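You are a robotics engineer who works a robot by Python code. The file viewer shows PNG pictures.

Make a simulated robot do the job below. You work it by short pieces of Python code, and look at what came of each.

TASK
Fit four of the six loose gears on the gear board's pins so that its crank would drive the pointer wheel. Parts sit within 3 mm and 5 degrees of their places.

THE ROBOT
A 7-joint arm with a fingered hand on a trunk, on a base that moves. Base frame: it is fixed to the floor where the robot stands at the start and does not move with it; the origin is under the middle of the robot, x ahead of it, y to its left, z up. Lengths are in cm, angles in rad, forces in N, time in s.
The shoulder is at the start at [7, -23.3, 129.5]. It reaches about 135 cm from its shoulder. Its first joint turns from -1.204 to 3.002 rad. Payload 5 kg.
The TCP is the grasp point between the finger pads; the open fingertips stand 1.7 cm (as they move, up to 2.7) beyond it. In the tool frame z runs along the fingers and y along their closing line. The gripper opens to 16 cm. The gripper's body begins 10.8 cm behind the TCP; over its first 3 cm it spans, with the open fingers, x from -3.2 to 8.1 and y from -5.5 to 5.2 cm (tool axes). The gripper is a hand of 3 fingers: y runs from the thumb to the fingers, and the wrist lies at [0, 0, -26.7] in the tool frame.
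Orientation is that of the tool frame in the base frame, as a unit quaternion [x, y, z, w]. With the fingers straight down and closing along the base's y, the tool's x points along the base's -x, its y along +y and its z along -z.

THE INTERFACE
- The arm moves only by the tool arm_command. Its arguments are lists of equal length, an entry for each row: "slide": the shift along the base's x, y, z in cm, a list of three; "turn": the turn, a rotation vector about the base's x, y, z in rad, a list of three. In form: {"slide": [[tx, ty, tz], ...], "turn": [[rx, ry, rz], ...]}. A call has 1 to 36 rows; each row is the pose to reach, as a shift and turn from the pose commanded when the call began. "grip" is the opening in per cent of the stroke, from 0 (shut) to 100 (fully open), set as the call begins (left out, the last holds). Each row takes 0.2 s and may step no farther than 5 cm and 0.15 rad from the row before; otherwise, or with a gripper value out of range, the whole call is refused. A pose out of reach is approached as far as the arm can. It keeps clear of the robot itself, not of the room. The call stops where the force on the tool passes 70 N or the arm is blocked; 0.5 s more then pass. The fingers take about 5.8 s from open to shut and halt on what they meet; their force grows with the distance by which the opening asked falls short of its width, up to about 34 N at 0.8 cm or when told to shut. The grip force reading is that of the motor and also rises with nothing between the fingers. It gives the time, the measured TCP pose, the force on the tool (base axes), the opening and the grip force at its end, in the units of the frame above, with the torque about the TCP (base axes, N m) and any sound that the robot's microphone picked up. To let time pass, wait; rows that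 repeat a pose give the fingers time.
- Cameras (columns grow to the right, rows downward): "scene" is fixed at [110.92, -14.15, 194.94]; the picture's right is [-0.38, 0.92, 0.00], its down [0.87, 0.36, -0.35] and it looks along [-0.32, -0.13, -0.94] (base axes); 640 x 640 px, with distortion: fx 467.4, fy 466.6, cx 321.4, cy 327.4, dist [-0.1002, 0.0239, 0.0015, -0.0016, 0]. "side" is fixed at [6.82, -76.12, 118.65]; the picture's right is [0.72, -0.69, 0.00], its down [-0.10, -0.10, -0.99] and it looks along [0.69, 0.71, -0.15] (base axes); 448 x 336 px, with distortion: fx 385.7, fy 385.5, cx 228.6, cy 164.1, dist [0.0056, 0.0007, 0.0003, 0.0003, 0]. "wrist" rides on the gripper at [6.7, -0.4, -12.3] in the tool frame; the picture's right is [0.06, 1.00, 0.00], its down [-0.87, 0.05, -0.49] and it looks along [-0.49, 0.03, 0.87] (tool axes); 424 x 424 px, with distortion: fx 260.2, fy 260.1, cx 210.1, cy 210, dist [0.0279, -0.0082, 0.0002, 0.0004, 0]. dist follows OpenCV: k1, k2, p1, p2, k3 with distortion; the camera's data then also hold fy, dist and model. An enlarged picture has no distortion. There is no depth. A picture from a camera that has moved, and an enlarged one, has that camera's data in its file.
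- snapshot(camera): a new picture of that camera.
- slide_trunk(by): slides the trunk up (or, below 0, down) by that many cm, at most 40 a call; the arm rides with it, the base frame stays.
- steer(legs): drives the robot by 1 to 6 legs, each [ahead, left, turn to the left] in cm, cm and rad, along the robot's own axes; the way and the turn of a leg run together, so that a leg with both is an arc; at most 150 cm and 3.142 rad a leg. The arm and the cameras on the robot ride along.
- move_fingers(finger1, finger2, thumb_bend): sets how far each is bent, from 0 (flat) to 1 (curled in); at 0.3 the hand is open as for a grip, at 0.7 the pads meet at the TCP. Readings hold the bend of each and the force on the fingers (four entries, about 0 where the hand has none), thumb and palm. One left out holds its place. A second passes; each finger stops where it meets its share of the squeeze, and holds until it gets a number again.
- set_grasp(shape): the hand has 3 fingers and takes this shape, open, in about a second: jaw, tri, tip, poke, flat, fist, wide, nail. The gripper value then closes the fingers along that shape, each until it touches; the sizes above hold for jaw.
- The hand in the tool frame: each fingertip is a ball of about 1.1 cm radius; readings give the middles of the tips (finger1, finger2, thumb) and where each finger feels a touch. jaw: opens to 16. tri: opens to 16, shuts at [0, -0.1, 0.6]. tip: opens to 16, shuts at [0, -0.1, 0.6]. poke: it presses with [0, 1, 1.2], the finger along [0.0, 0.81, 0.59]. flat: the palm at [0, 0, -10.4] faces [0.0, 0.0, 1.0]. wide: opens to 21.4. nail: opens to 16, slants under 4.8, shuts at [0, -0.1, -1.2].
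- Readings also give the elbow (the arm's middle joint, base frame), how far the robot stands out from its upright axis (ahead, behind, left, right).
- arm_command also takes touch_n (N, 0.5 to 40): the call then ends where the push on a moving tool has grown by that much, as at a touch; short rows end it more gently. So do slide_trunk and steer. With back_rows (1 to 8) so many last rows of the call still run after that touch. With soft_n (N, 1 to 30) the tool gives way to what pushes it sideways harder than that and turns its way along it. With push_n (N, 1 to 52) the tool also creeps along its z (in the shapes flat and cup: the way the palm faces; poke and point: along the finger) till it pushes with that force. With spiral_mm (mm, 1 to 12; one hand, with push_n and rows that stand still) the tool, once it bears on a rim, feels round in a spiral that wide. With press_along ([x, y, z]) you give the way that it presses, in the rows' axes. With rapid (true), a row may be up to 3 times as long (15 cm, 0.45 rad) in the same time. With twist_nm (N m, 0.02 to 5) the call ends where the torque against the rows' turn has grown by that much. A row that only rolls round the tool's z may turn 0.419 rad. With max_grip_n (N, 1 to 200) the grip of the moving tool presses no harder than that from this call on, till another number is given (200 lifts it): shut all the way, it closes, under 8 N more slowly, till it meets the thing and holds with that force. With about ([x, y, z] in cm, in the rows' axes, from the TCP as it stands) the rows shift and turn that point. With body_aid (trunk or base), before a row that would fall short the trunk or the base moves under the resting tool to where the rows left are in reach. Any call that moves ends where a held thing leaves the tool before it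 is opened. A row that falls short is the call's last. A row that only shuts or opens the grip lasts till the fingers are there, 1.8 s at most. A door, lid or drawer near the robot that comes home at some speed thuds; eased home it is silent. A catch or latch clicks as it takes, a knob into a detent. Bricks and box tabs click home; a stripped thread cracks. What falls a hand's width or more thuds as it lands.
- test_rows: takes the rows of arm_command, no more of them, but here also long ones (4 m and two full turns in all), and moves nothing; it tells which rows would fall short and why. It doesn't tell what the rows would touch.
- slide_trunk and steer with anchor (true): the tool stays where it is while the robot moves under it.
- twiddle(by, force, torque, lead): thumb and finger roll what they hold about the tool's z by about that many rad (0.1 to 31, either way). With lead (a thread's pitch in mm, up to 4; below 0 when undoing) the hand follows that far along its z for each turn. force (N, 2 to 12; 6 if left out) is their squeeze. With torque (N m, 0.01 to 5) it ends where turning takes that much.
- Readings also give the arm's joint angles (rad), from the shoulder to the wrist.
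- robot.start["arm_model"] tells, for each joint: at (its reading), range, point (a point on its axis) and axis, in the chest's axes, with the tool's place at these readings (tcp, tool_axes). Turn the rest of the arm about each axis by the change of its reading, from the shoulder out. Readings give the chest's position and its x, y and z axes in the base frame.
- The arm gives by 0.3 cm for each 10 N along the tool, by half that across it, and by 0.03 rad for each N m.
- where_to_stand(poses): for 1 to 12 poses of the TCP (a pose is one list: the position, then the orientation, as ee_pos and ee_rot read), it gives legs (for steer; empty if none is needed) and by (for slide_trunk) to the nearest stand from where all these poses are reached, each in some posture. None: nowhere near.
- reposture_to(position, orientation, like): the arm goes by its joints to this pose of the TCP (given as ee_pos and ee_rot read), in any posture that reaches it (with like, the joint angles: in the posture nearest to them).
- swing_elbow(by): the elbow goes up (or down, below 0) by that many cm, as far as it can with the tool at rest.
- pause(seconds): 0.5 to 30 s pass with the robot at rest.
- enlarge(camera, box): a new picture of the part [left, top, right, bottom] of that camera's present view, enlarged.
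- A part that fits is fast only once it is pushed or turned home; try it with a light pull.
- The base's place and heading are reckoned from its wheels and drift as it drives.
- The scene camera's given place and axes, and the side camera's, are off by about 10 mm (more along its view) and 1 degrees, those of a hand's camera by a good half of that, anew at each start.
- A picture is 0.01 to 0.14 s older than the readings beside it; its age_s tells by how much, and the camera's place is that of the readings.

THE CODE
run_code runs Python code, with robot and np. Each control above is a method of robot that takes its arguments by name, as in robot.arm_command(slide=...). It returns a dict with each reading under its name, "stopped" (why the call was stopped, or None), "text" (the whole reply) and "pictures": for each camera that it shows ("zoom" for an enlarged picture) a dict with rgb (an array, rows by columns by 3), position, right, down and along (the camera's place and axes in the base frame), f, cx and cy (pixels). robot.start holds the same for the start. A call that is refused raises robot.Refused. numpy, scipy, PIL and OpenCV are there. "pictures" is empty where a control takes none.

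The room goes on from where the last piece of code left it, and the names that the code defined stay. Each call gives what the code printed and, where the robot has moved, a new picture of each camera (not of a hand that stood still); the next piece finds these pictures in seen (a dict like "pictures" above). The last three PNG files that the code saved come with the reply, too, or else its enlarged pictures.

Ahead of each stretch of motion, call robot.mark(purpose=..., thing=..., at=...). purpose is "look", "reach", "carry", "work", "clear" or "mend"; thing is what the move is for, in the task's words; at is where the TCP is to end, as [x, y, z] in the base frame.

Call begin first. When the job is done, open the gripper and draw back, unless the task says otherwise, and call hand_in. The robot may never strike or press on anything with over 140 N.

Request:
begin()

```text
The code runs in /workdir/runs/start0.
time_s: 0.0
ee_pos: [55.71, -57.58, 119.25]
ee_rot: [0.0, 1.0, -0.001, -0.001]
ft_force: [-0.6, -0.9, 0.0]
torque: [0.01, 0.01, -0.02]
gripper_width: 16.0
gripper_force: 0.0
shape: jaw
bend: [0.3, 0.3, 0.3]
finger forces: [0.0, 0.0, 0.0, 0.0, 0.1, 0.1]
fingertips: [[1.42, 9.12, 0.63], [-1.56, 9.02, 0.72], [0.02, -9.17, 0.48]]
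joint angles: [-0.075, 2.29, 0.044, 2.039, -1.154, 0.597, 0.644]
elbow: [13.36, -65.47, 166.18]
trunk travel left (down, up): [-68.5, 25.5]
robot x, y, heading: [-0.27, -0.35, -0.0]
stands out: [62.0, 28.0, 28.0, 76.3]
chest position: [0.4, -0.65, 129.47]
chest axes: [[1.0, 0.0, -0.0024], [0.0, 1.0, 0.0054], [0.0024, -0.0054, 1.0]]
at 0 s; pictures: scene, wrist, side
```

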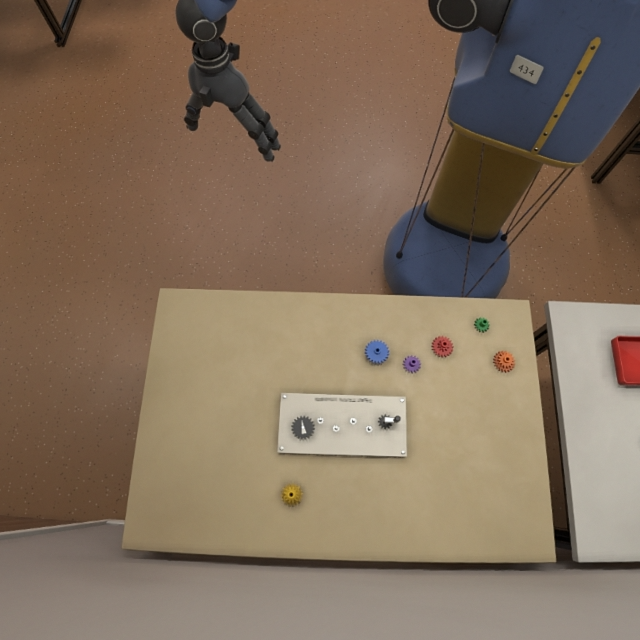

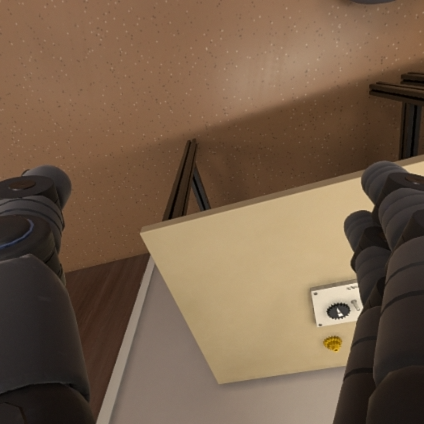

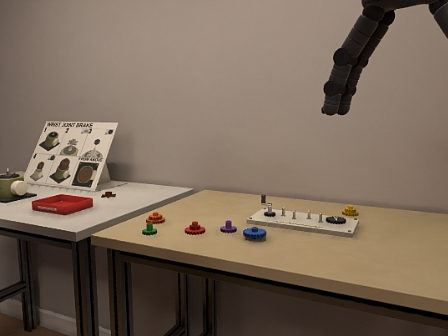

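```python
from PIL import Image
import cv2, json
print(robot.start.keys())
print(robot.start['arm_model'])
for k,p in robot.start['pictures'].items():
    print(k,{a:b for a,b in p.items() if a!='rgb'})
Z={}
def zoom(cam,box,name):
    r=robot.enlarge(camera=cam,box=box)
    p=r['pictures']['zoom']; Z[name]=p
    Image.fromarray(p['rgb']).save(name+'.png')
    print(name,p['rgb'].shape,{a:b for a,b in p.items() if a!='rgb'})
    return p
zoom('scene',[270,350,420,500],'sb')
zoom('scene',[355,280,525,450],'sg')
zoom('side',[240,160,370,260],'db')
```

```text
dict_keys(['stopped', 'text', 'time_s', 'ee_pos', 'ee_rot', 'ft_force', 'torque', 'gripper_width', 'gripper_force', 'shape', 'bend', 'finger forces', 'fingertips', 'joint angles', 'elbow', 'trunk travel left (down, up)', 'robot x, y, heading', 'stands out', 'chest position', 'chest axes', 'pictures', 'arm_model'])
{'at': [-0.07575, 2.28935, 0.04276, 2.03889, -1.15419, 0.59725, 0.6435], 'range': [[-1.15192, 2.96706], [-0.40143, 2.56563], [-2.56563, 2.56563], [0.03491, 2.51327], [-1.46608, 1.46608], [-2.00713, 2.00713], [-3.00197, 3.00197]], 'point': [[6.69, -13.83, 0.15], [6.69, -22.62, 0.19], [7.5, -35.24, 11.32], [13.16, -64.59, 37.14], [51.91, -51.66, 25.08], [55.12, -55.98, 17.35], [55.14, -56.04, 11.85]], 'axis': [[0.0, -1.0, 0.0054], [-0.9973, 0.0004, 0.0733], [0.0483, -0.7492, 0.6606], [0.0125, 0.6618, 0.7496], [0.4938, -0.656, 0.5709], [0.8002, 0.5998, -0.0029], [0.0039, -0.01, -0.9999]], 'slides': [False, False, False, False, False, False, False], 'tcp': [55.22, -56.25, -9.33], 'tool_axes': [[-1.0, 0.0003, -0.0039], [0.0003, 0.9999, -0.01], [0.0039, -0.01, -0.9999]]}
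scene {'position': array([110.92, -14.15, 194.94]), 'right': array([-0.3827,  0.9239,  0.    ]), 'down': array([ 0.8653,  0.3585, -0.3502]), 'along': array([-0.3236, -0.134 , -0.9367]), 'f': 467.4, 'cx': 321.4, 'cy': 327.4, 'fy': 466.6, 'dist': array([-0.1002,  0.0239,  0.0015, -0.0016,  0.    ]), 'model': 'radial', 'age_s': 0.033}
wrist {'position': array([ 49.2 , -57.9 , 131.49]), 'right': array([-6.190e-02,  9.981e-01,  6.000e-04]), 'down': array([0.8701, 0.0536, 0.49  ]), 'along': array([ 0.489 ,  0.0309, -0.8718]), 'f': 260.2, 'cx': 210.1, 'cy': 210.0, 'fy': 260.1, 'dist': array([ 0.0279, -0.0082,  0.0002,  0.0004,  0.    ]), 'model': 'radial', 'age_s': 0.031}
side {'position': array([  6.82, -76.12, 118.65]), 'right': array([ 0.7201, -0.6939,  0.    ]), 'down': array([-0.101 , -0.1048, -0.9893]), 'along': array([ 0.6865,  0.7124, -0.1456]), 'f': 385.7, 'cx': 228.6, 'cy': 164.1, 'fy': 385.5, 'dist': array([0.0056, 0.0007, 0.0003, 0.0003, 0.    ]), 'model': 'radial', 'age_s': 0.053}
sb (640, 640, 3) {'position': array([110.92, -14.15, 194.94]), 'right': array([-0.3827,  0.9239,  0.    ]), 'down': array([ 0.8653,  0.3585, -0.3502]), 'along': array([-0.3236, -0.134 , -0.9367]), 'f': 1952.4, 'cx': 218.6, 'cy': -94.7, 'age_s': 0.033}
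sg (640, 640, 3) {'position': array([110.92, -14.15, 194.94]), 'right': array([-0.3827,  0.9239,  0.    ]), 'down': array([ 0.8653,  0.3585, -0.3502]), 'along': array([-0.3236, -0.134 , -0.9367]), 'f': 1703.5, 'cx': -122.8, 'cy': 179.1, 'age_s': 0.033}
db (333, 448, 3) {'position': array([  6.82, -76.12, 118.65]), 'right': array([ 0.7201, -0.6939,  0.    ]), 'down': array([-0.101 , -0.1048, -0.9893]), 'along': array([ 0.6865,  0.7124, -0.1456]), 'f': 1284.0, 'cx': -30.2, 'cy': 13.5, 'age_s': 0.053}
at 0 s; pictures: sb.png, sg.png, db.png
```

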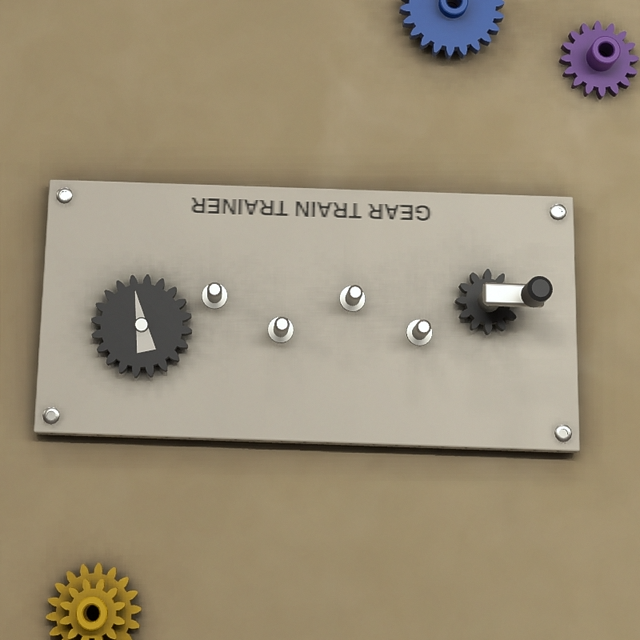

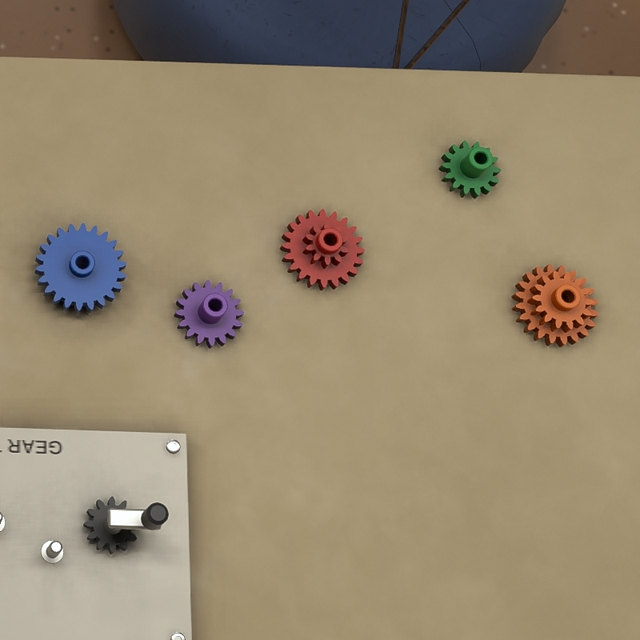

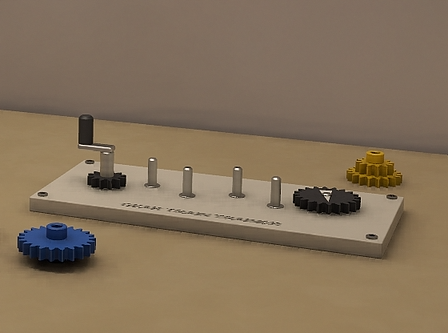

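```python
cs={'blue':(377,352),'purple':(412,364),'red':(442,346),'green':(481,325),'orange':(504,361),'yellow':(292,494),'ptr':(303,427),'crank':(387,422)}
ims=[]
import io,contextlib
for k,(u,v) in cs.items():
    with contextlib.redirect_stdout(io.StringIO()):
        p=zoom('scene',[u-20,v-20,u+20,v+20],'s_'+k)
    ims.append(p['rgb']); print(k,p['rgb'].shape,p['f'],p['cx'],p['cy'])
Image.fromarray(np.vstack([np.hstack(ims[:2]),np.hstack(ims[2:4])])).save('m1.png')
Image.fromarray(np.vstack([np.hstack(ims[4:6]),np.hstack(ims[6:8])])).save('m2.png')
ds={'blue':(255,233),'purple':(228,227),'red':(195,228),'green':(152,224),'yellow':(350,211),'ptr':(335,218),'crank':(270,207),'pins':(302,214)}
ims=[]
for k,(u,v) in ds.items():
    p=robot.enlarge(camera='side',box=[u-24,v-18,u+24,v+18])['pictures']['zoom']; Z['d_'+k]=p
    ims.append(cv2.resize(p['rgb'],(448,336))); print(k,p['rgb'].shape,p['f'],p['cx'],p['cy'])
ims.append(ims[0]*0)
Image.fromarray(np.vstack([np.hstack(ims[:3]),np.hstack(ims[3:6]),np.hstack(ims[6:9])])).save('m3.png')
```

```text
blue (640, 640, 3) 6626.6 -471.1 -30.2
purple (640, 640, 3) 6626.6 -972.3 -203.0
red (640, 640, 3) 6626.6 -1405.5 53.7
green (640, 640, 3) 6626.6 -1975.1 356.4
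orange (640, 640, 3) 6626.6 -2316.9 -165.2
yellow (640, 640, 3) 6626.6 741.0 -2074.3
ptr (640, 640, 3) 6626.6 581.7 -1100.9
crank (640, 640, 3) 6626.6 -617.7 -1032.4
blue (333, 448, 3) 3571.9 -20.5 -471.9
purple (333, 448, 3) 3571.9 229.3 -416.3
red (333, 448, 3) 3571.9 535.1 -425.5
green (333, 448, 3) 3571.9 933.1 -388.5
yellow (333, 448, 3) 3563.7 -896.6 -266.7
ptr (333, 448, 3) 3563.7 -757.9 -331.4
crank (333, 448, 3) 3563.7 -158.6 -230.4
pins (333, 448, 3) 3563.7 -453.6 -294.4
at 0 s; pictures: m1.png, m2.png, m3.png
```

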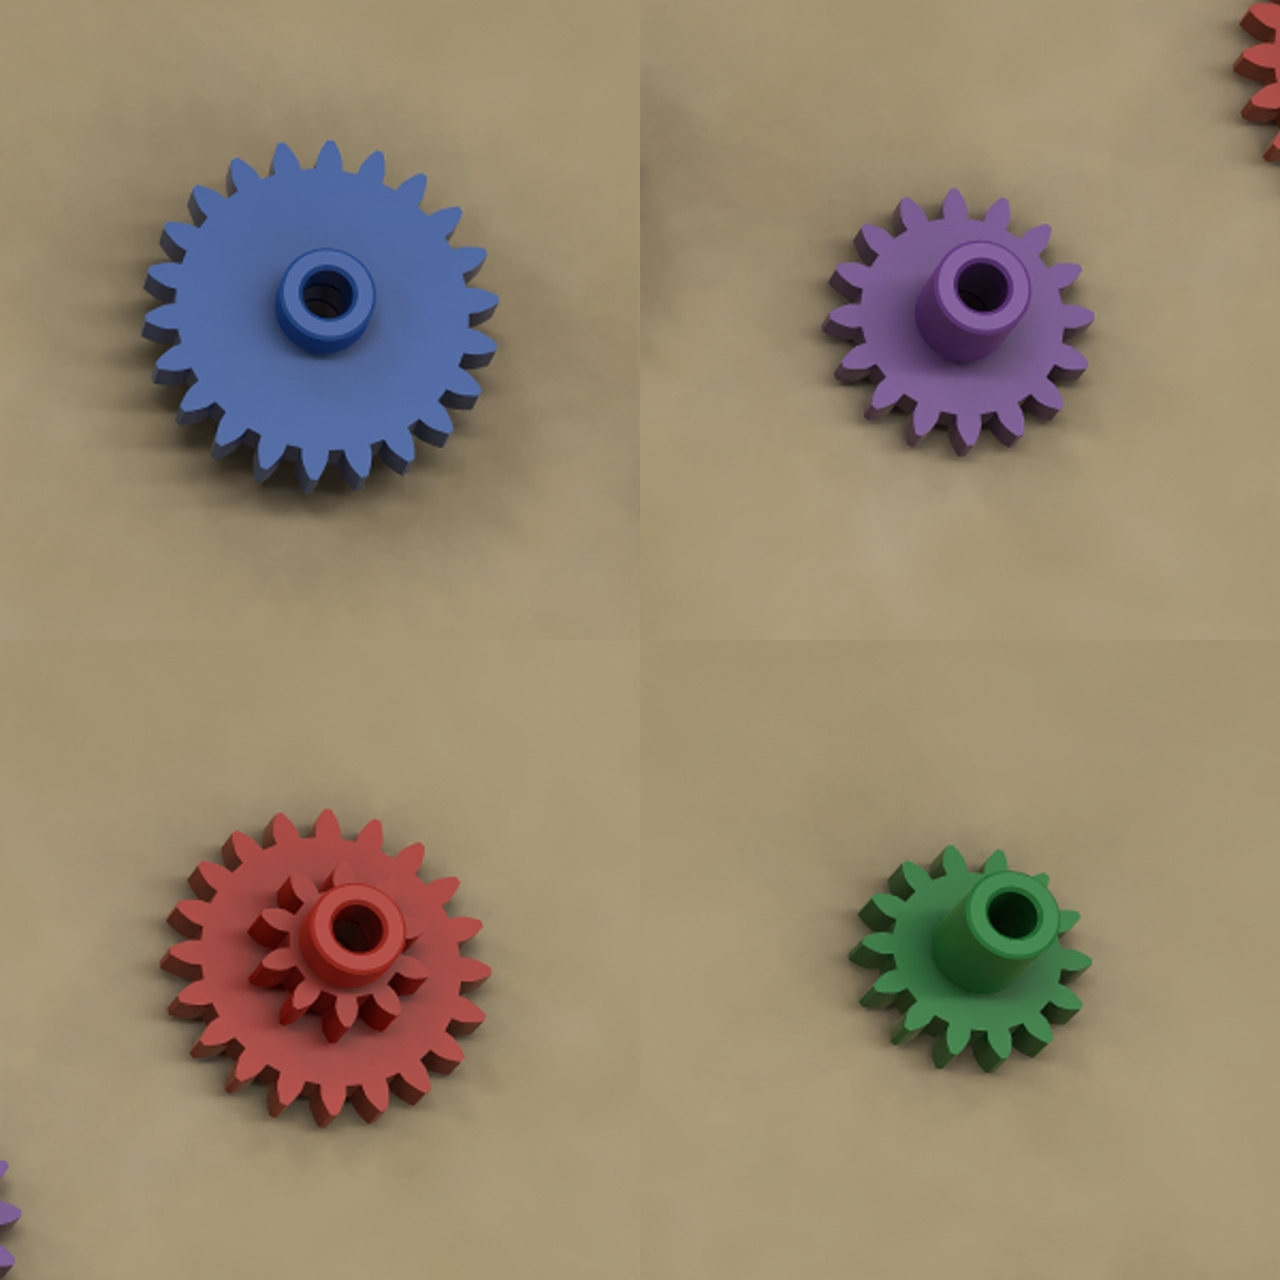

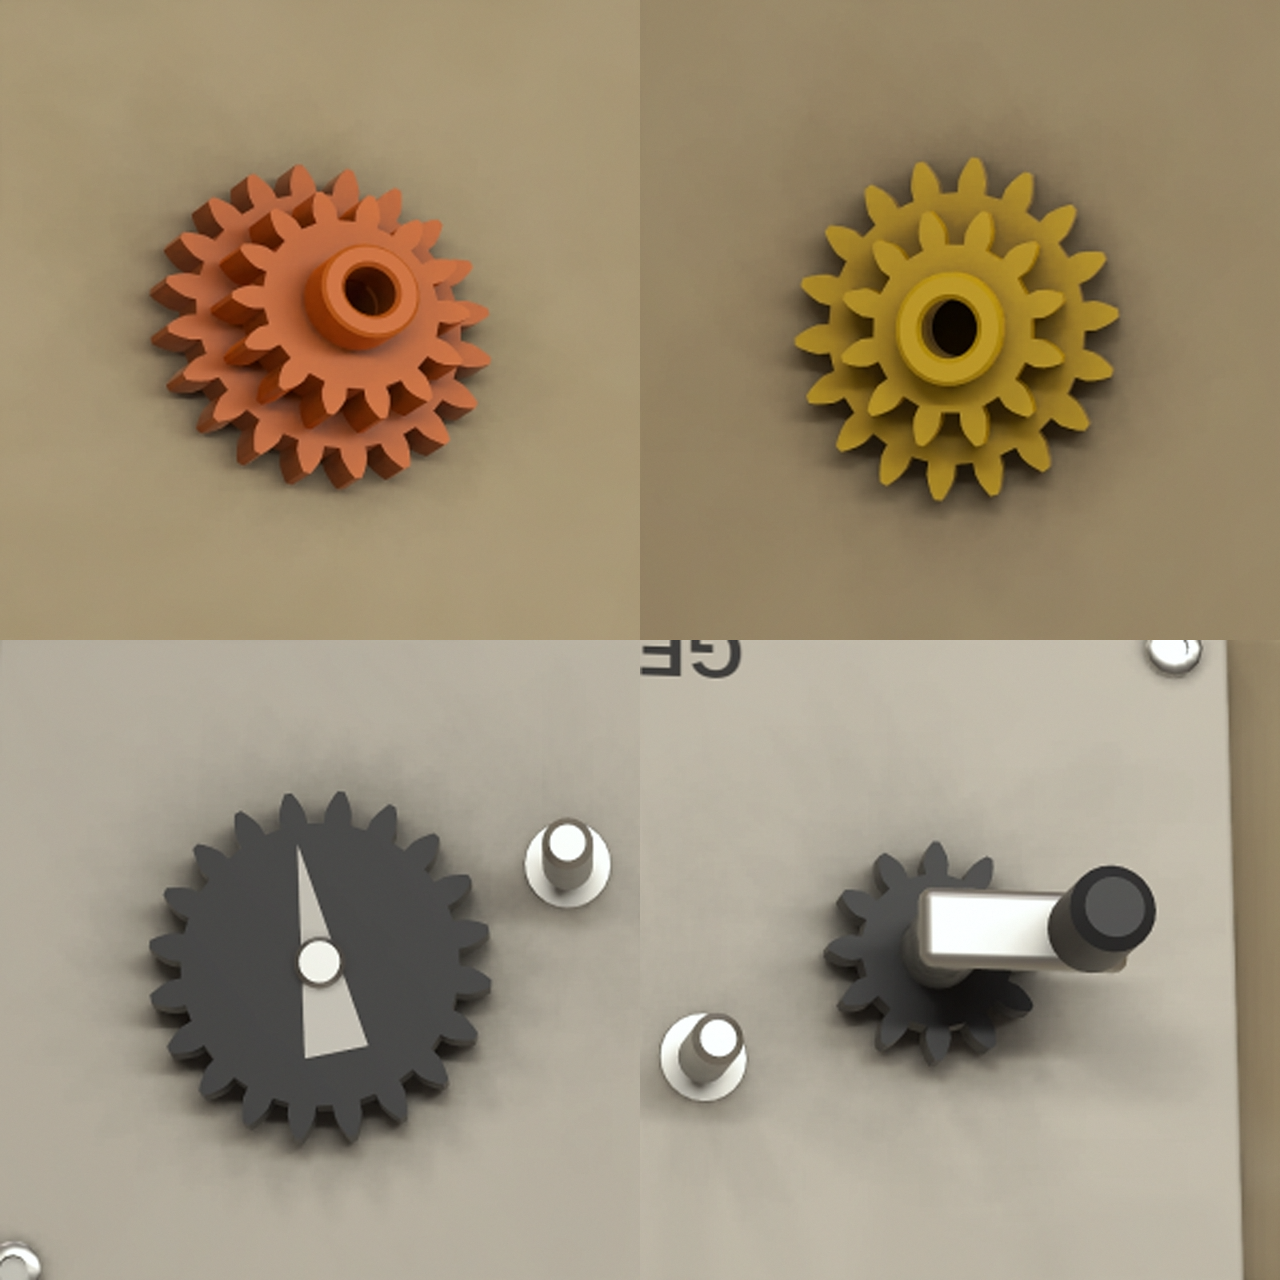

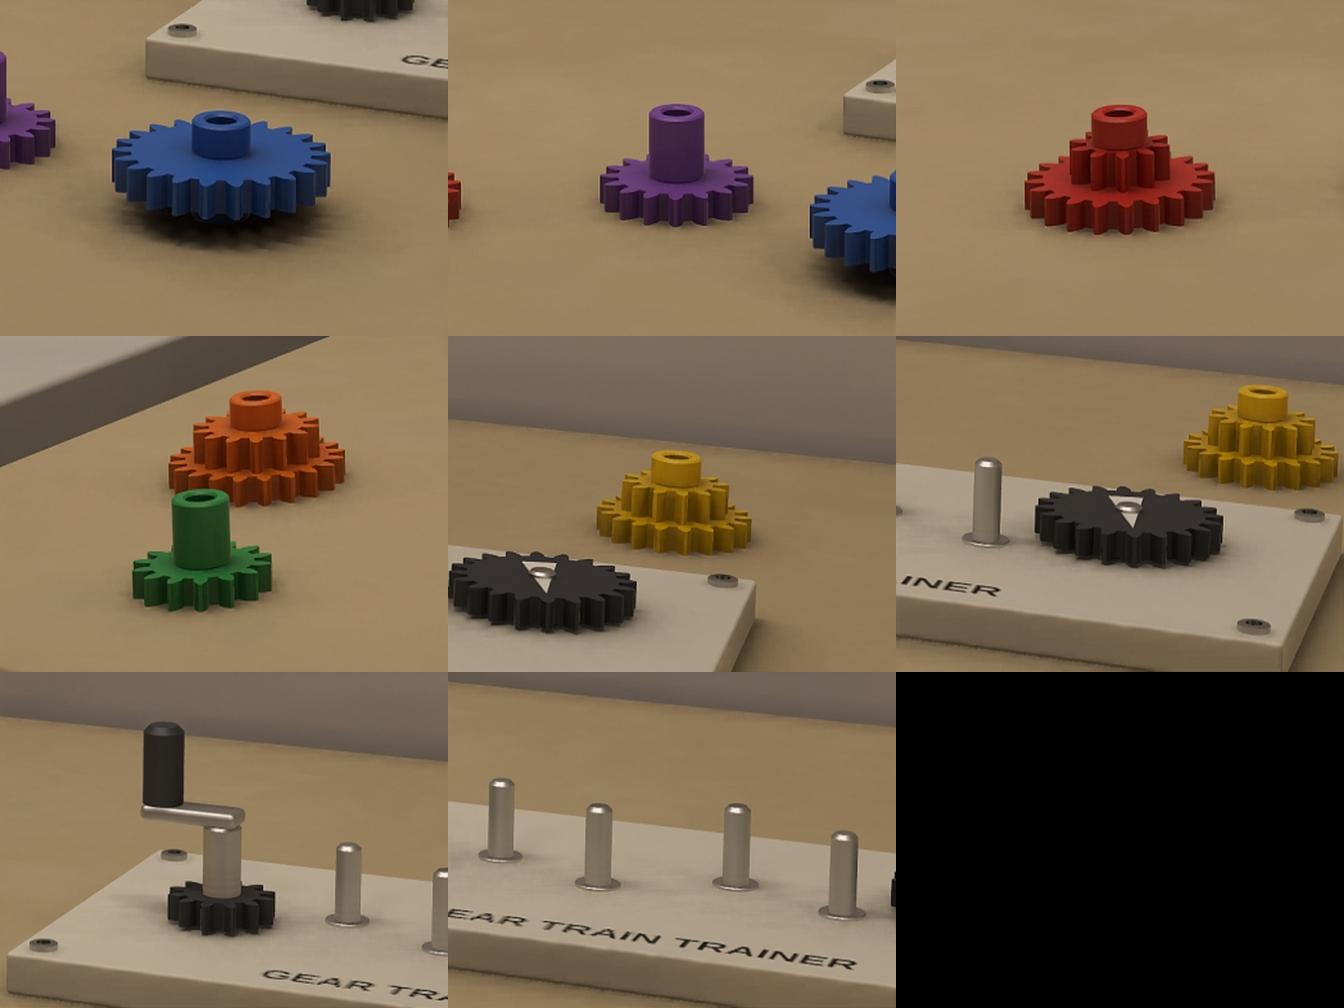

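```python
def ray(p,u,v):
    if 'dist' in p:
        K=np.array([[p['f'],0,p['cx']],[0,p.get('fy',p['f']),p['cy']],[0,0,1]])
        x,y=cv2.undistortPoints(np.array([[[u,v]]],float),K,np.array(p['dist']))[0,0]
    else:
        x,y=(u-p['cx'])/p['f'],(v-p['cy'])/p['f']
    d=x*p['right']+y*p['down']+p['along']
    return np.array(p['position']),d/np.linalg.norm(d)
def onz(p,u,v,z):
    o,d=ray(p,u,v); return o+d*(z-o[2])/d[2]
def tri(*obs):
    A=np.zeros((3,3));b=np.zeros(3);rs=[ray(*o) for o in obs]
    for o,d in rs:
        M=np.eye(3)-np.outer(d,d);A+=M;b+=M@o
    X=np.linalg.solve(A,b)
    return X,[round(float(np.linalg.norm(np.cross(X-o,d))),2) for o,d in rs]
def proj(p,X):
    X=np.atleast_2d(X)-p['position']
    x=X@p['right']/(X@p['along']);y=X@p['down']/(X@p['along'])
    if 'dist' in p:
        k1,k2,p1,p2,k3=p['dist'];r2=x*x+y*y;s=1+k1*r2+k2*r2*r2
        x,y=x*s+2*p1*x*y+p2*(r2+2*x*x),y*s+p1*(r2+2*y*y)+2*p2*x*y
    return np.c_[x*p['f']+p['cx'],y*p.get('fy',p['f'])+p['cy']]
np.set_printoptions(precision=3,suppress=True,linewidth=150)
print('blue',tri((Z['s_blue'],328,294),(Z['d_blue'],221,120*333/336)))
print('purple',tri((Z['s_purple'],341,285),(Z['d_purple'],676-448,112*333/336)))
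print('red',tri((Z['s_red'],358,287),(Z['d_red'],1119-896,113*333/336)))
print('green',tri((Z['s_green'],372,272),(Z['d_green'],200,(497-336)*333/336)))
print('orange',tri((Z['s_orange'],371,289),(Z['d_green'],256,(397-336)*333/336)))
print('yellow',tri((Z['s_yellow'],309,327),(Z['d_yellow'],676-448,(457-336)*333/336)))
for nm,a,b in [('p1top',(422,326),(152,158)),('p2top',(355,291),(188,167)),('p3top',(281,323),(237,167)),('p4top',(214,289),(276,177)),('p1',(419,332),(152,186)),('p2',(352,298),(187,196)),('p3',(280,329),(236,196)),('p4',(214,295),(275,206)),('s1',(558,211),(42,194)),('s2',(563,432),(89,161)),('s3',(51,414),(392,196)),('s4',(64,195),(371,236))]:
    print(nm,tri((Z['sb'],*a),(Z['db'],*b)))
im=Z['d_blue']['rgb'][170:270,100:340].astype(float)
im=np.clip((im/90)**0.5*255,0,255).astype(np.uint8)
Image.fromarray(cv2.resize(im,None,fx=5,fy=5,interpolation=cv2.INTER_CUBIC)).save('bu.png')
```

```text
blue (array([ 74.741, -14.76 ,  89.412]), [0.07, 0.07])
purple (array([74.196, -5.967, 89.38 ]), [0.13, 0.13])
red (array([67.231, -0.509, 89.422]), [0.28, 0.28])
green (array([58.145,  6.89 , 89.509]), [0.44, 0.44])
orange (array([65.165, 14.726, 89.382]), [0.39, 0.39])
yellow (array([112.231, -20.235,  89.187]), [0.35, 0.35])
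p1top (array([92.526, -9.935, 90.33 ]), [0.16, 0.16])
p2top (array([ 92.203, -13.909,  90.385]), [0.12, 0.12])
p3top (array([ 95.216, -16.828,  90.379]), [0.23, 0.23])
p4top (array([ 94.923, -20.786,  90.381]), [0.23, 0.23])
p1 (array([92.501, -9.932, 87.871]), [0.1, 0.1])
p2 (array([ 92.171, -13.914,  87.895]), [0.13, 0.13])
p3 (array([ 95.17 , -16.836,  87.895]), [0.22, 0.22])
p4 (array([ 94.861, -20.823,  87.973]), [0.23, 0.23])
s1 (array([83.481, -5.248, 88.033]), [0.03, 0.03])
s2 (array([94.514, -1.047, 88.002]), [0.09, 0.09])
s3 (array([103.981, -26.318,  88.128]), [0.33, 0.33])
s4 (array([ 92.958, -30.489,  88.178]), [0.33, 0.33])
at 0 s; pictures: bu.png
```

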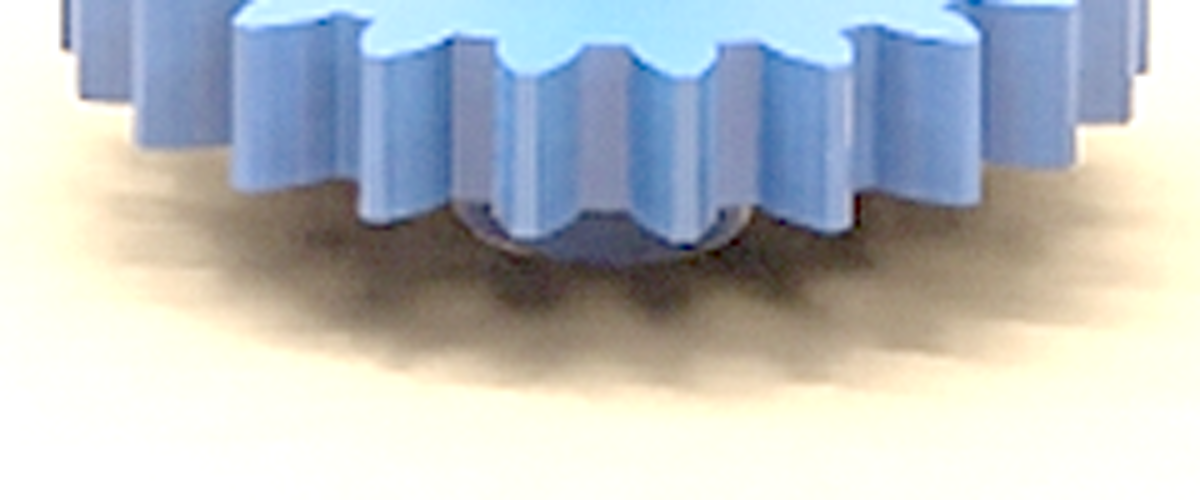

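```python
from scipy.spatial.transform import Rotation as Ro
def quat(yaw): return (Ro.from_rotvec([0,0,yaw])*Ro.from_quat([0,1,0,0])).as_quat().tolist()
for yaw in [-1.2,-0.6,0,0.36,0.9,1.5,1.93]:
    out=[]
    for P in [[67.2,-0.5,89.5],[58.1,6.9,89.5],[74.7,-14.8,89],[112.2,-20.2,89.5],[92.5,-9.9,91],[95,-20.8,91]]:
        r=robot.where_to_stand(poses=[P+quat(yaw)])
        out.append({k:v for k,v in r.items() if k in('legs','by')})
    print(yaw,out)
print(r['text'])
zoom('side',[310,0,448,125],'h1')
zoom('scene',[175,40,305,170],'h2')
zoom('wrist',[320,140,424,260],'h3')
```

```text
-1.2 [{'legs': [], 'by': 0.0}, {'legs': [], 'by': 0.0}, {'legs': [], 'by': 0.0}, {'legs': [[22.5, 0.0, 0.0]], 'by': 0.0}, {'legs': [], 'by': 0.0}, {'legs': [[7.5, 0.0, 0.0]], 'by': 0.0}]
-0.6 [{'legs': [], 'by': 0.0}, {'legs': [], 'by': 0.0}, {'legs': [], 'by': 0.0}, {'legs': [[22.5, 0.0, 0.0]], 'by': 0.0}, {'legs': [], 'by': 0.0}, {'legs': [[7.5, 0.0, 0.0]], 'by': 0.0}]
0 [{'legs': [], 'by': 0.0}, {'legs': [], 'by': 0.0}, {'legs': [], 'by': 0.0}, {'legs': [[22.5, 0.0, 0.0]], 'by': 0.0}, {'legs': [], 'by': 0.0}, {'legs': [[7.5, 0.0, 0.0]], 'by': 0.0}]
0.36 [{'legs': [], 'by': 0.0}, {'legs': [], 'by': 0.0}, {'legs': [], 'by': 0.0}, {'legs': [[22.5, 0.0, 0.0]], 'by': 0.0}, {'legs': [], 'by': 0.0}, {'legs': [[7.5, 0.0, 0.0]], 'by': 0.0}]
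0.9 [{'legs': [], 'by': 0.0}, {'legs': [], 'by': 0.0}, {'legs': [], 'by': 0.0}, {'legs': [[22.5, 0.0, 0.0]], 'by': 0.0}, {'legs': [], 'by': 0.0}, {'legs': [[7.5, 0.0, 0.0]], 'by': 0.0}]
1.5 [{'legs': [], 'by': 0.0}, {'legs': [], 'by': 0.0}, {'legs': [], 'by': 0.0}, {'legs': [[22.5, 0.0, 0.0]], 'by': 0.0}, {'legs': [], 'by': 0.0}, {'legs': [[7.5, 0.0, 0.0]], 'by': 0.0}]
1.93 [{'legs': [], 'by': 0.0}, {'legs': [], 'by': 0.0}, {'legs': [], 'by': 0.0}, {'legs': [[22.5, 0.0, 0.0]], 'by': 0.0}, {'legs': [], 'by': 0.0}, {'legs': [[7.5, 0.0, 0.0]], 'by': 0.0}]
legs: [[7.5, 0.0, 0.0]]
by: 0.0
h1 (333, 448, 3) {'position': array([  6.82, -76.12, 118.65]), 'right': array([ 0.72 , -0.694,  0.   ]), 'down': array([-0.101, -0.105, -0.989]), 'along': array([ 0.686,  0.712, -0.146]), 'f': 1027.7, 'cx': -174.2, 'cy': 436.9, 'age_s': 0.053}
h2 (640, 640, 3) {'position': array([110.92, -14.15, 194.94]), 'right': array([-0.383,  0.924,  0.   ]), 'down': array([ 0.865,  0.358, -0.35 ]), 'along': array([-0.324, -0.134, -0.937]), 'f': 2095.7, 'cx': 700.4, 'cy': 1356.0, 'age_s': 0.033}
h3 (424, 424, 3) {'position': array([ 49.2 , -57.9 , 131.49]), 'right': array([-0.062,  0.998,  0.001]), 'down': array([0.87 , 0.054, 0.49 ]), 'along': array([ 0.489,  0.031, -0.872]), 'f': 924.8, 'cx': -330.9, 'cy': 247.2, 'age_s': 0.031}
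at 0 s; pictures: scene, wrist, side, h1.png, h2.png, h3.png
```

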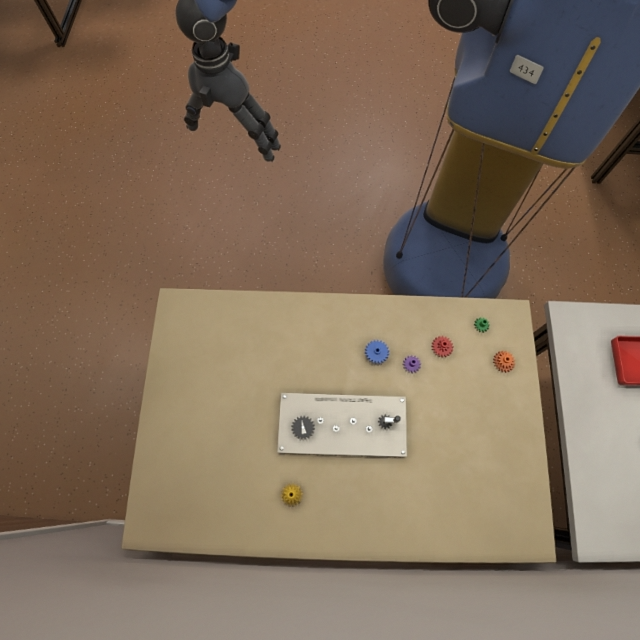

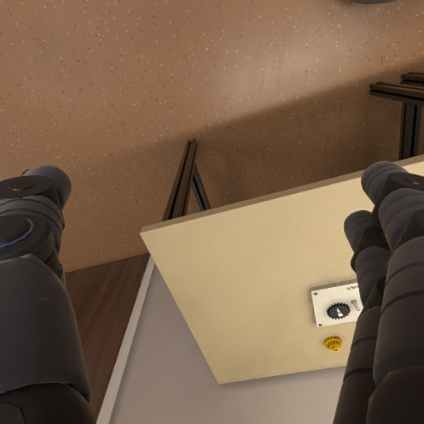

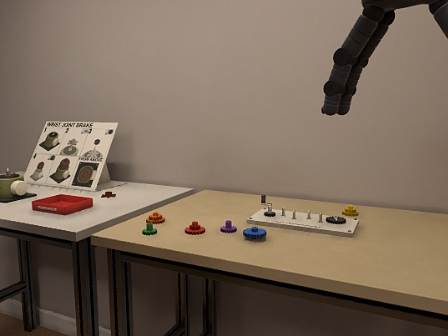

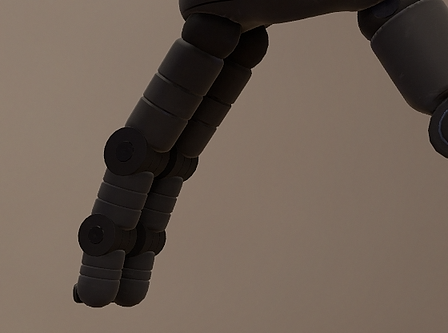

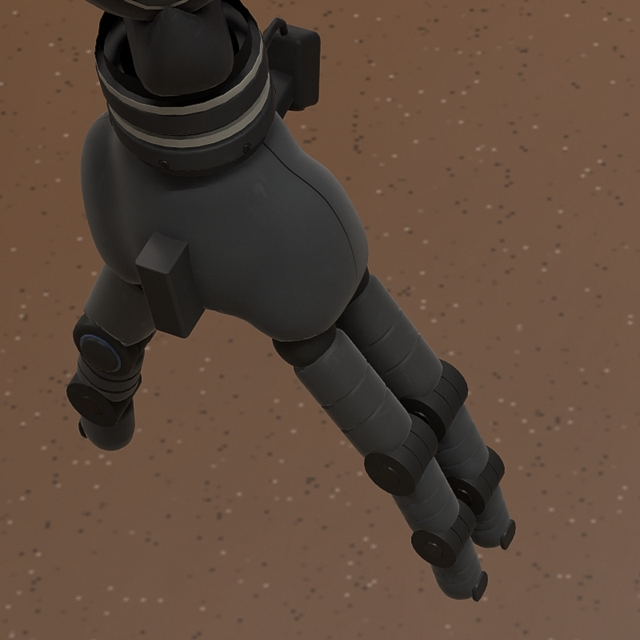

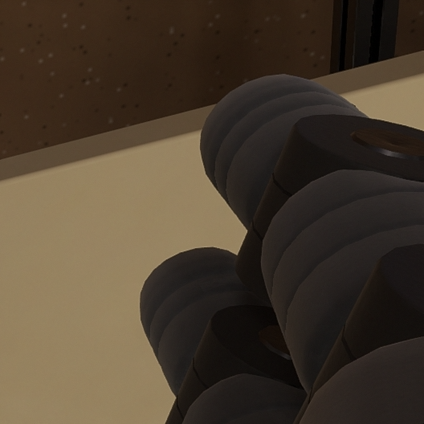

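```python
S0=robot.start['pictures']['scene']
for uv in [(160,289),(529,300),(555,561),(123,548)]:
    X=onz(S0,*uv,86.7); print(X, X[0]*np.cos(.36)+X[1]*np.sin(.36))
def Rz(a): return Ro.from_rotvec([0,0,a]).as_matrix()
bx=np.array([18,-16.7,0]);bh=0.36
p0=np.array(robot.start['ee_pos'])
def emu(seq):
    sl=[];tu=[]
    for P,yaw in seq:
        Q=Rz(-bh)@(np.array(P)-bx); sl.append((Q-p0).tolist()); tu.append([0,0,yaw-bh])
    r=robot.test_rows(slide=sl,turn=tu); print(r['text'])
for yaw in [1.93,-1.21]:
    emu([([94,-25,101],yaw*0.8),([67.2,-0.5,97],yaw),([67.2,-0.5,89],yaw),([92.5,-9.9,96],yaw),([92.5,-9.9,90],yaw),([58.1,6.9,97],yaw),([58.1,6.9,89],yaw),([95,-20.8,96],yaw),([112.2,-20.2,97],yaw),([112.2,-20.2,89],yaw),([95,-16.8,96],yaw),([74.7,-14.8,89],yaw)])
AM=robot.start['arm_model']
def fk(q):
    R=np.eye(3);t=np.zeros(3);pts=[]
    for i in range(7):
        a=np.array(AM['axis'][i]);a/=np.linalg.norm(a);p=np.array(AM['point'][i])
        pts.append(R@p+t)
        Ri=Ro.from_rotvec(a*(q[i]-AM['at'][i])).as_matrix()
        t=R@(p-Ri@p)+t;R=R@Ri
    return R@np.array(AM['tcp'])+t,R@np.array(AM['tool_axes']).T,pts
ims=[]
for k in ['red','blue','yellow','green']:
    ims.append(cv2.resize(Z['d_'+k]['rgb'][80:290,100:350],None,fx=3,fy=3,interpolation=cv2.INTER_CUBIC))
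Image.fromarray(np.vstack([np.hstack(ims[:2]),np.hstack(ims[2:4])])).save('m1.png')
```

```text
[ 79.647 -72.181  86.7  ] 49.11363431084581
[45.936 17.074 86.7  ] 49.00564140982214
[104.108  38.032  86.7  ] 110.8315371067184
[137.14  -49.759  86.7  ] 110.82023120636737
would fall short: row 2, 3, 4, 6, 7, 8 (row 2: joint 1, 2 at its end (1 is at the shoulder); short by 9.8 cm and 0.105 rad; another posture of the arm reaches the last pose; with body_aid the robot looks for a place from which the rows are in reach)
fingertips at the last pose, as now bent (base frame): [[44.7, -19.5, 88.4], [44.7, -16.5, 88.4], [62.9, -18.0, 88.6]]
would fall short: row 2, 3, 4, 6, 7, 8, 12 (row 2: joint 1, 7 at its end (1 is at the shoulder); short by 15.0 cm and 0.105 rad; the last pose is in reach with the trunk moved by 10.0 cm; with body_aid the robot looks for a place from which the rows are in reach)
fingertips at the last pose, as now bent (base frame): [[62.7, -16.5, 88.4], [62.7, -19.5, 88.4], [44.5, -18.0, 88.6]]
at 0 s; pictures: scene, wrist, side, m1.png
```

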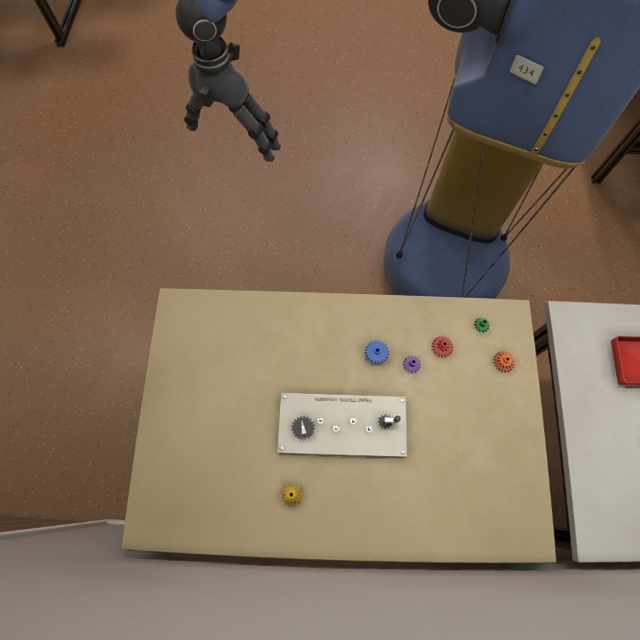

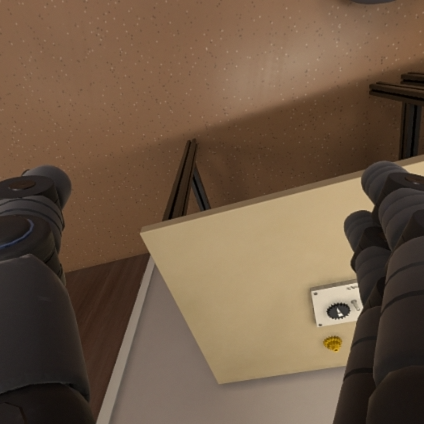

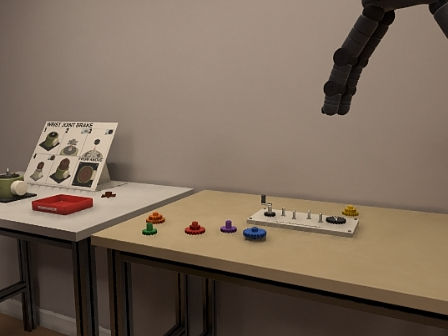

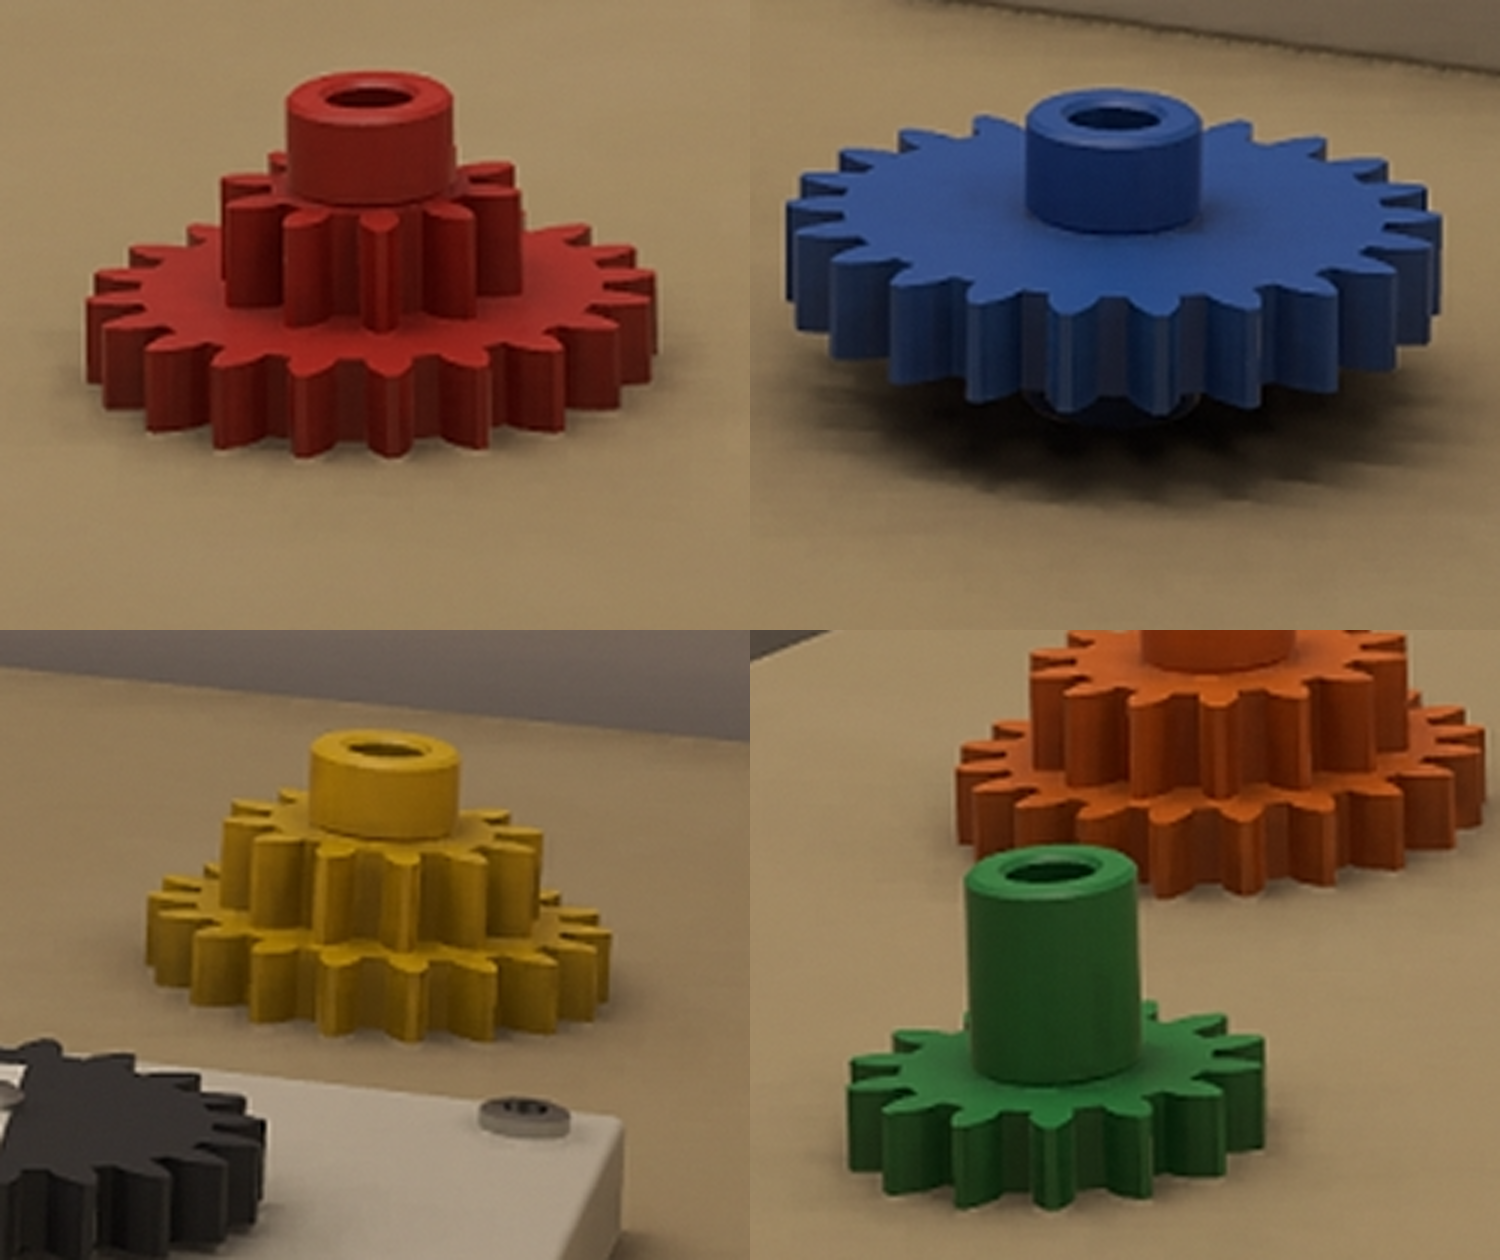

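```python
def emu(seq,bx,bh,dz=0):
    sl=[];tu=[]
    for P,yaw in seq:
        Q=Rz(-bh)@(np.array(P)-bx)-[0,0,dz]; sl.append((Q-p0).tolist()); tu.append([0,0,yaw-bh])
    r=robot.test_rows(slide=sl,turn=tu); return r['text'].split('\n')[0][:130]
def seq(yaw): return [([90,-15,101],yaw*0.9),([67.2,-0.5,97],yaw),([67.2,-0.5,89],yaw),([92.5,-9.9,96],yaw),([92.5,-9.9,90],yaw),([58.1,6.9,97],yaw),([58.1,6.9,89],yaw),([95,-20.8,96],yaw),([112.2,-20.2,97],yaw),([112.2,-20.2,89],yaw),([95,-16.8,96],yaw),([74.7,-14.8,89],yaw)]
for v in [-35,-22,-10]:
  for bh in [0.36,0.7,1.0,1.3]:
    bx=Rz(.36)@np.array([10,v,0])
    sh=bx+Rz(bh)@np.array([7,-23,0])
    print(v,bh,'d_yellow',round(np.hypot(112.2-sh[0],-20.2-sh[1])),'d_green',round(np.hypot(58.1-sh[0],6.9-sh[1])),emu(seq(1.93),bx,bh))
```

```text
-35 0.36 d_yellow 81 d_green 59 would fall short: row 1, 2, 3, 4, 5, 6, 7, 8, 9, 10, 11, 12 (row 1: joint 1, 2 at its end (1 is at the shoulder); short by 2.0 cm 
-35 0.7 d_yellow 74 d_green 52 would fall short: row 2, 3, 4, 6, 7, 8 (row 2: joint 1, 2 at its end (1 is at the shoulder); short by 3.6 cm and 0.017 rad; anothe
-35 1.0 d_yellow 69 d_green 45 would fall short: row 7, 12 (row 7: joint 1, 2 at its end (1 is at the shoulder); short by 7.0 cm and 0.0 rad; the last pose is in
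-35 1.3 d_yellow 67 d_green 38 would fall short: row 2, 3, 4, 6, 7, 8, 12 (row 2: joint 4 at its end (1 is at the shoulder); short by 18.7 cm and 0.122 rad; the 
-22 0.36 d_yellow 82 d_green 50 would fall short: row 2, 3, 4, 6, 7, 8, 10 (row 2: joint 1, 2 at its end (1 is at the shoulder); short by 11.2 cm and 0.087 rad; a
-22 0.7 d_yellow 76 d_green 42 would fall short: row 6, 7, 8 (row 6: joint 1, 2 at its end (1 is at the shoulder); short by 3.7 cm and 0.0 rad; another posture o
-22 1.0 d_yellow 72 d_green 35 would fall short: row 2, 3, 4, 6, 7, 8, 12 (row 2: joint 4 at its end (1 is at the shoulder); short by 13.0 cm and 0.105 rad; the 
-22 1.3 d_yellow 71 d_green 29 would fall short: row 2, 3, 4, 6, 7, 8, 12 (row 2: joint 4 at its end (1 is at the shoulder); short by 17.5 cm and 0.14 rad; the l
-10 0.36 d_yellow 85 d_green 44 would fall short: row 3, 6, 7, 8 (row 3: joint 1, 2 at its end (1 is at the shoulder); short by 1.1 cm and 0.0 rad; another postur
-10 0.7 d_yellow 79 d_green 36 would fall short: row 2, 3, 6, 7, 8 (row 2: joint 2, 4 at its end (1 is at the shoulder); short by 3.4 cm and 0.017 rad; another p
-10 1.0 d_yellow 77 d_green 29 would fall short: row 2, 3, 4, 6, 7, 8 (row 2: joint 4 at its end (1 is at the shoulder); short by 11.4 cm and 0.087 rad; another 
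-10 1.3 d_yellow 77 d_green 24 would fall short: row 2, 3, 4, 6, 7, 8 (row 2: joint 4 at its end (1 is at the shoulder); short by 13.3 cm and 0.105 rad; another
at 0 s; pictures: scene, wrist, side
```

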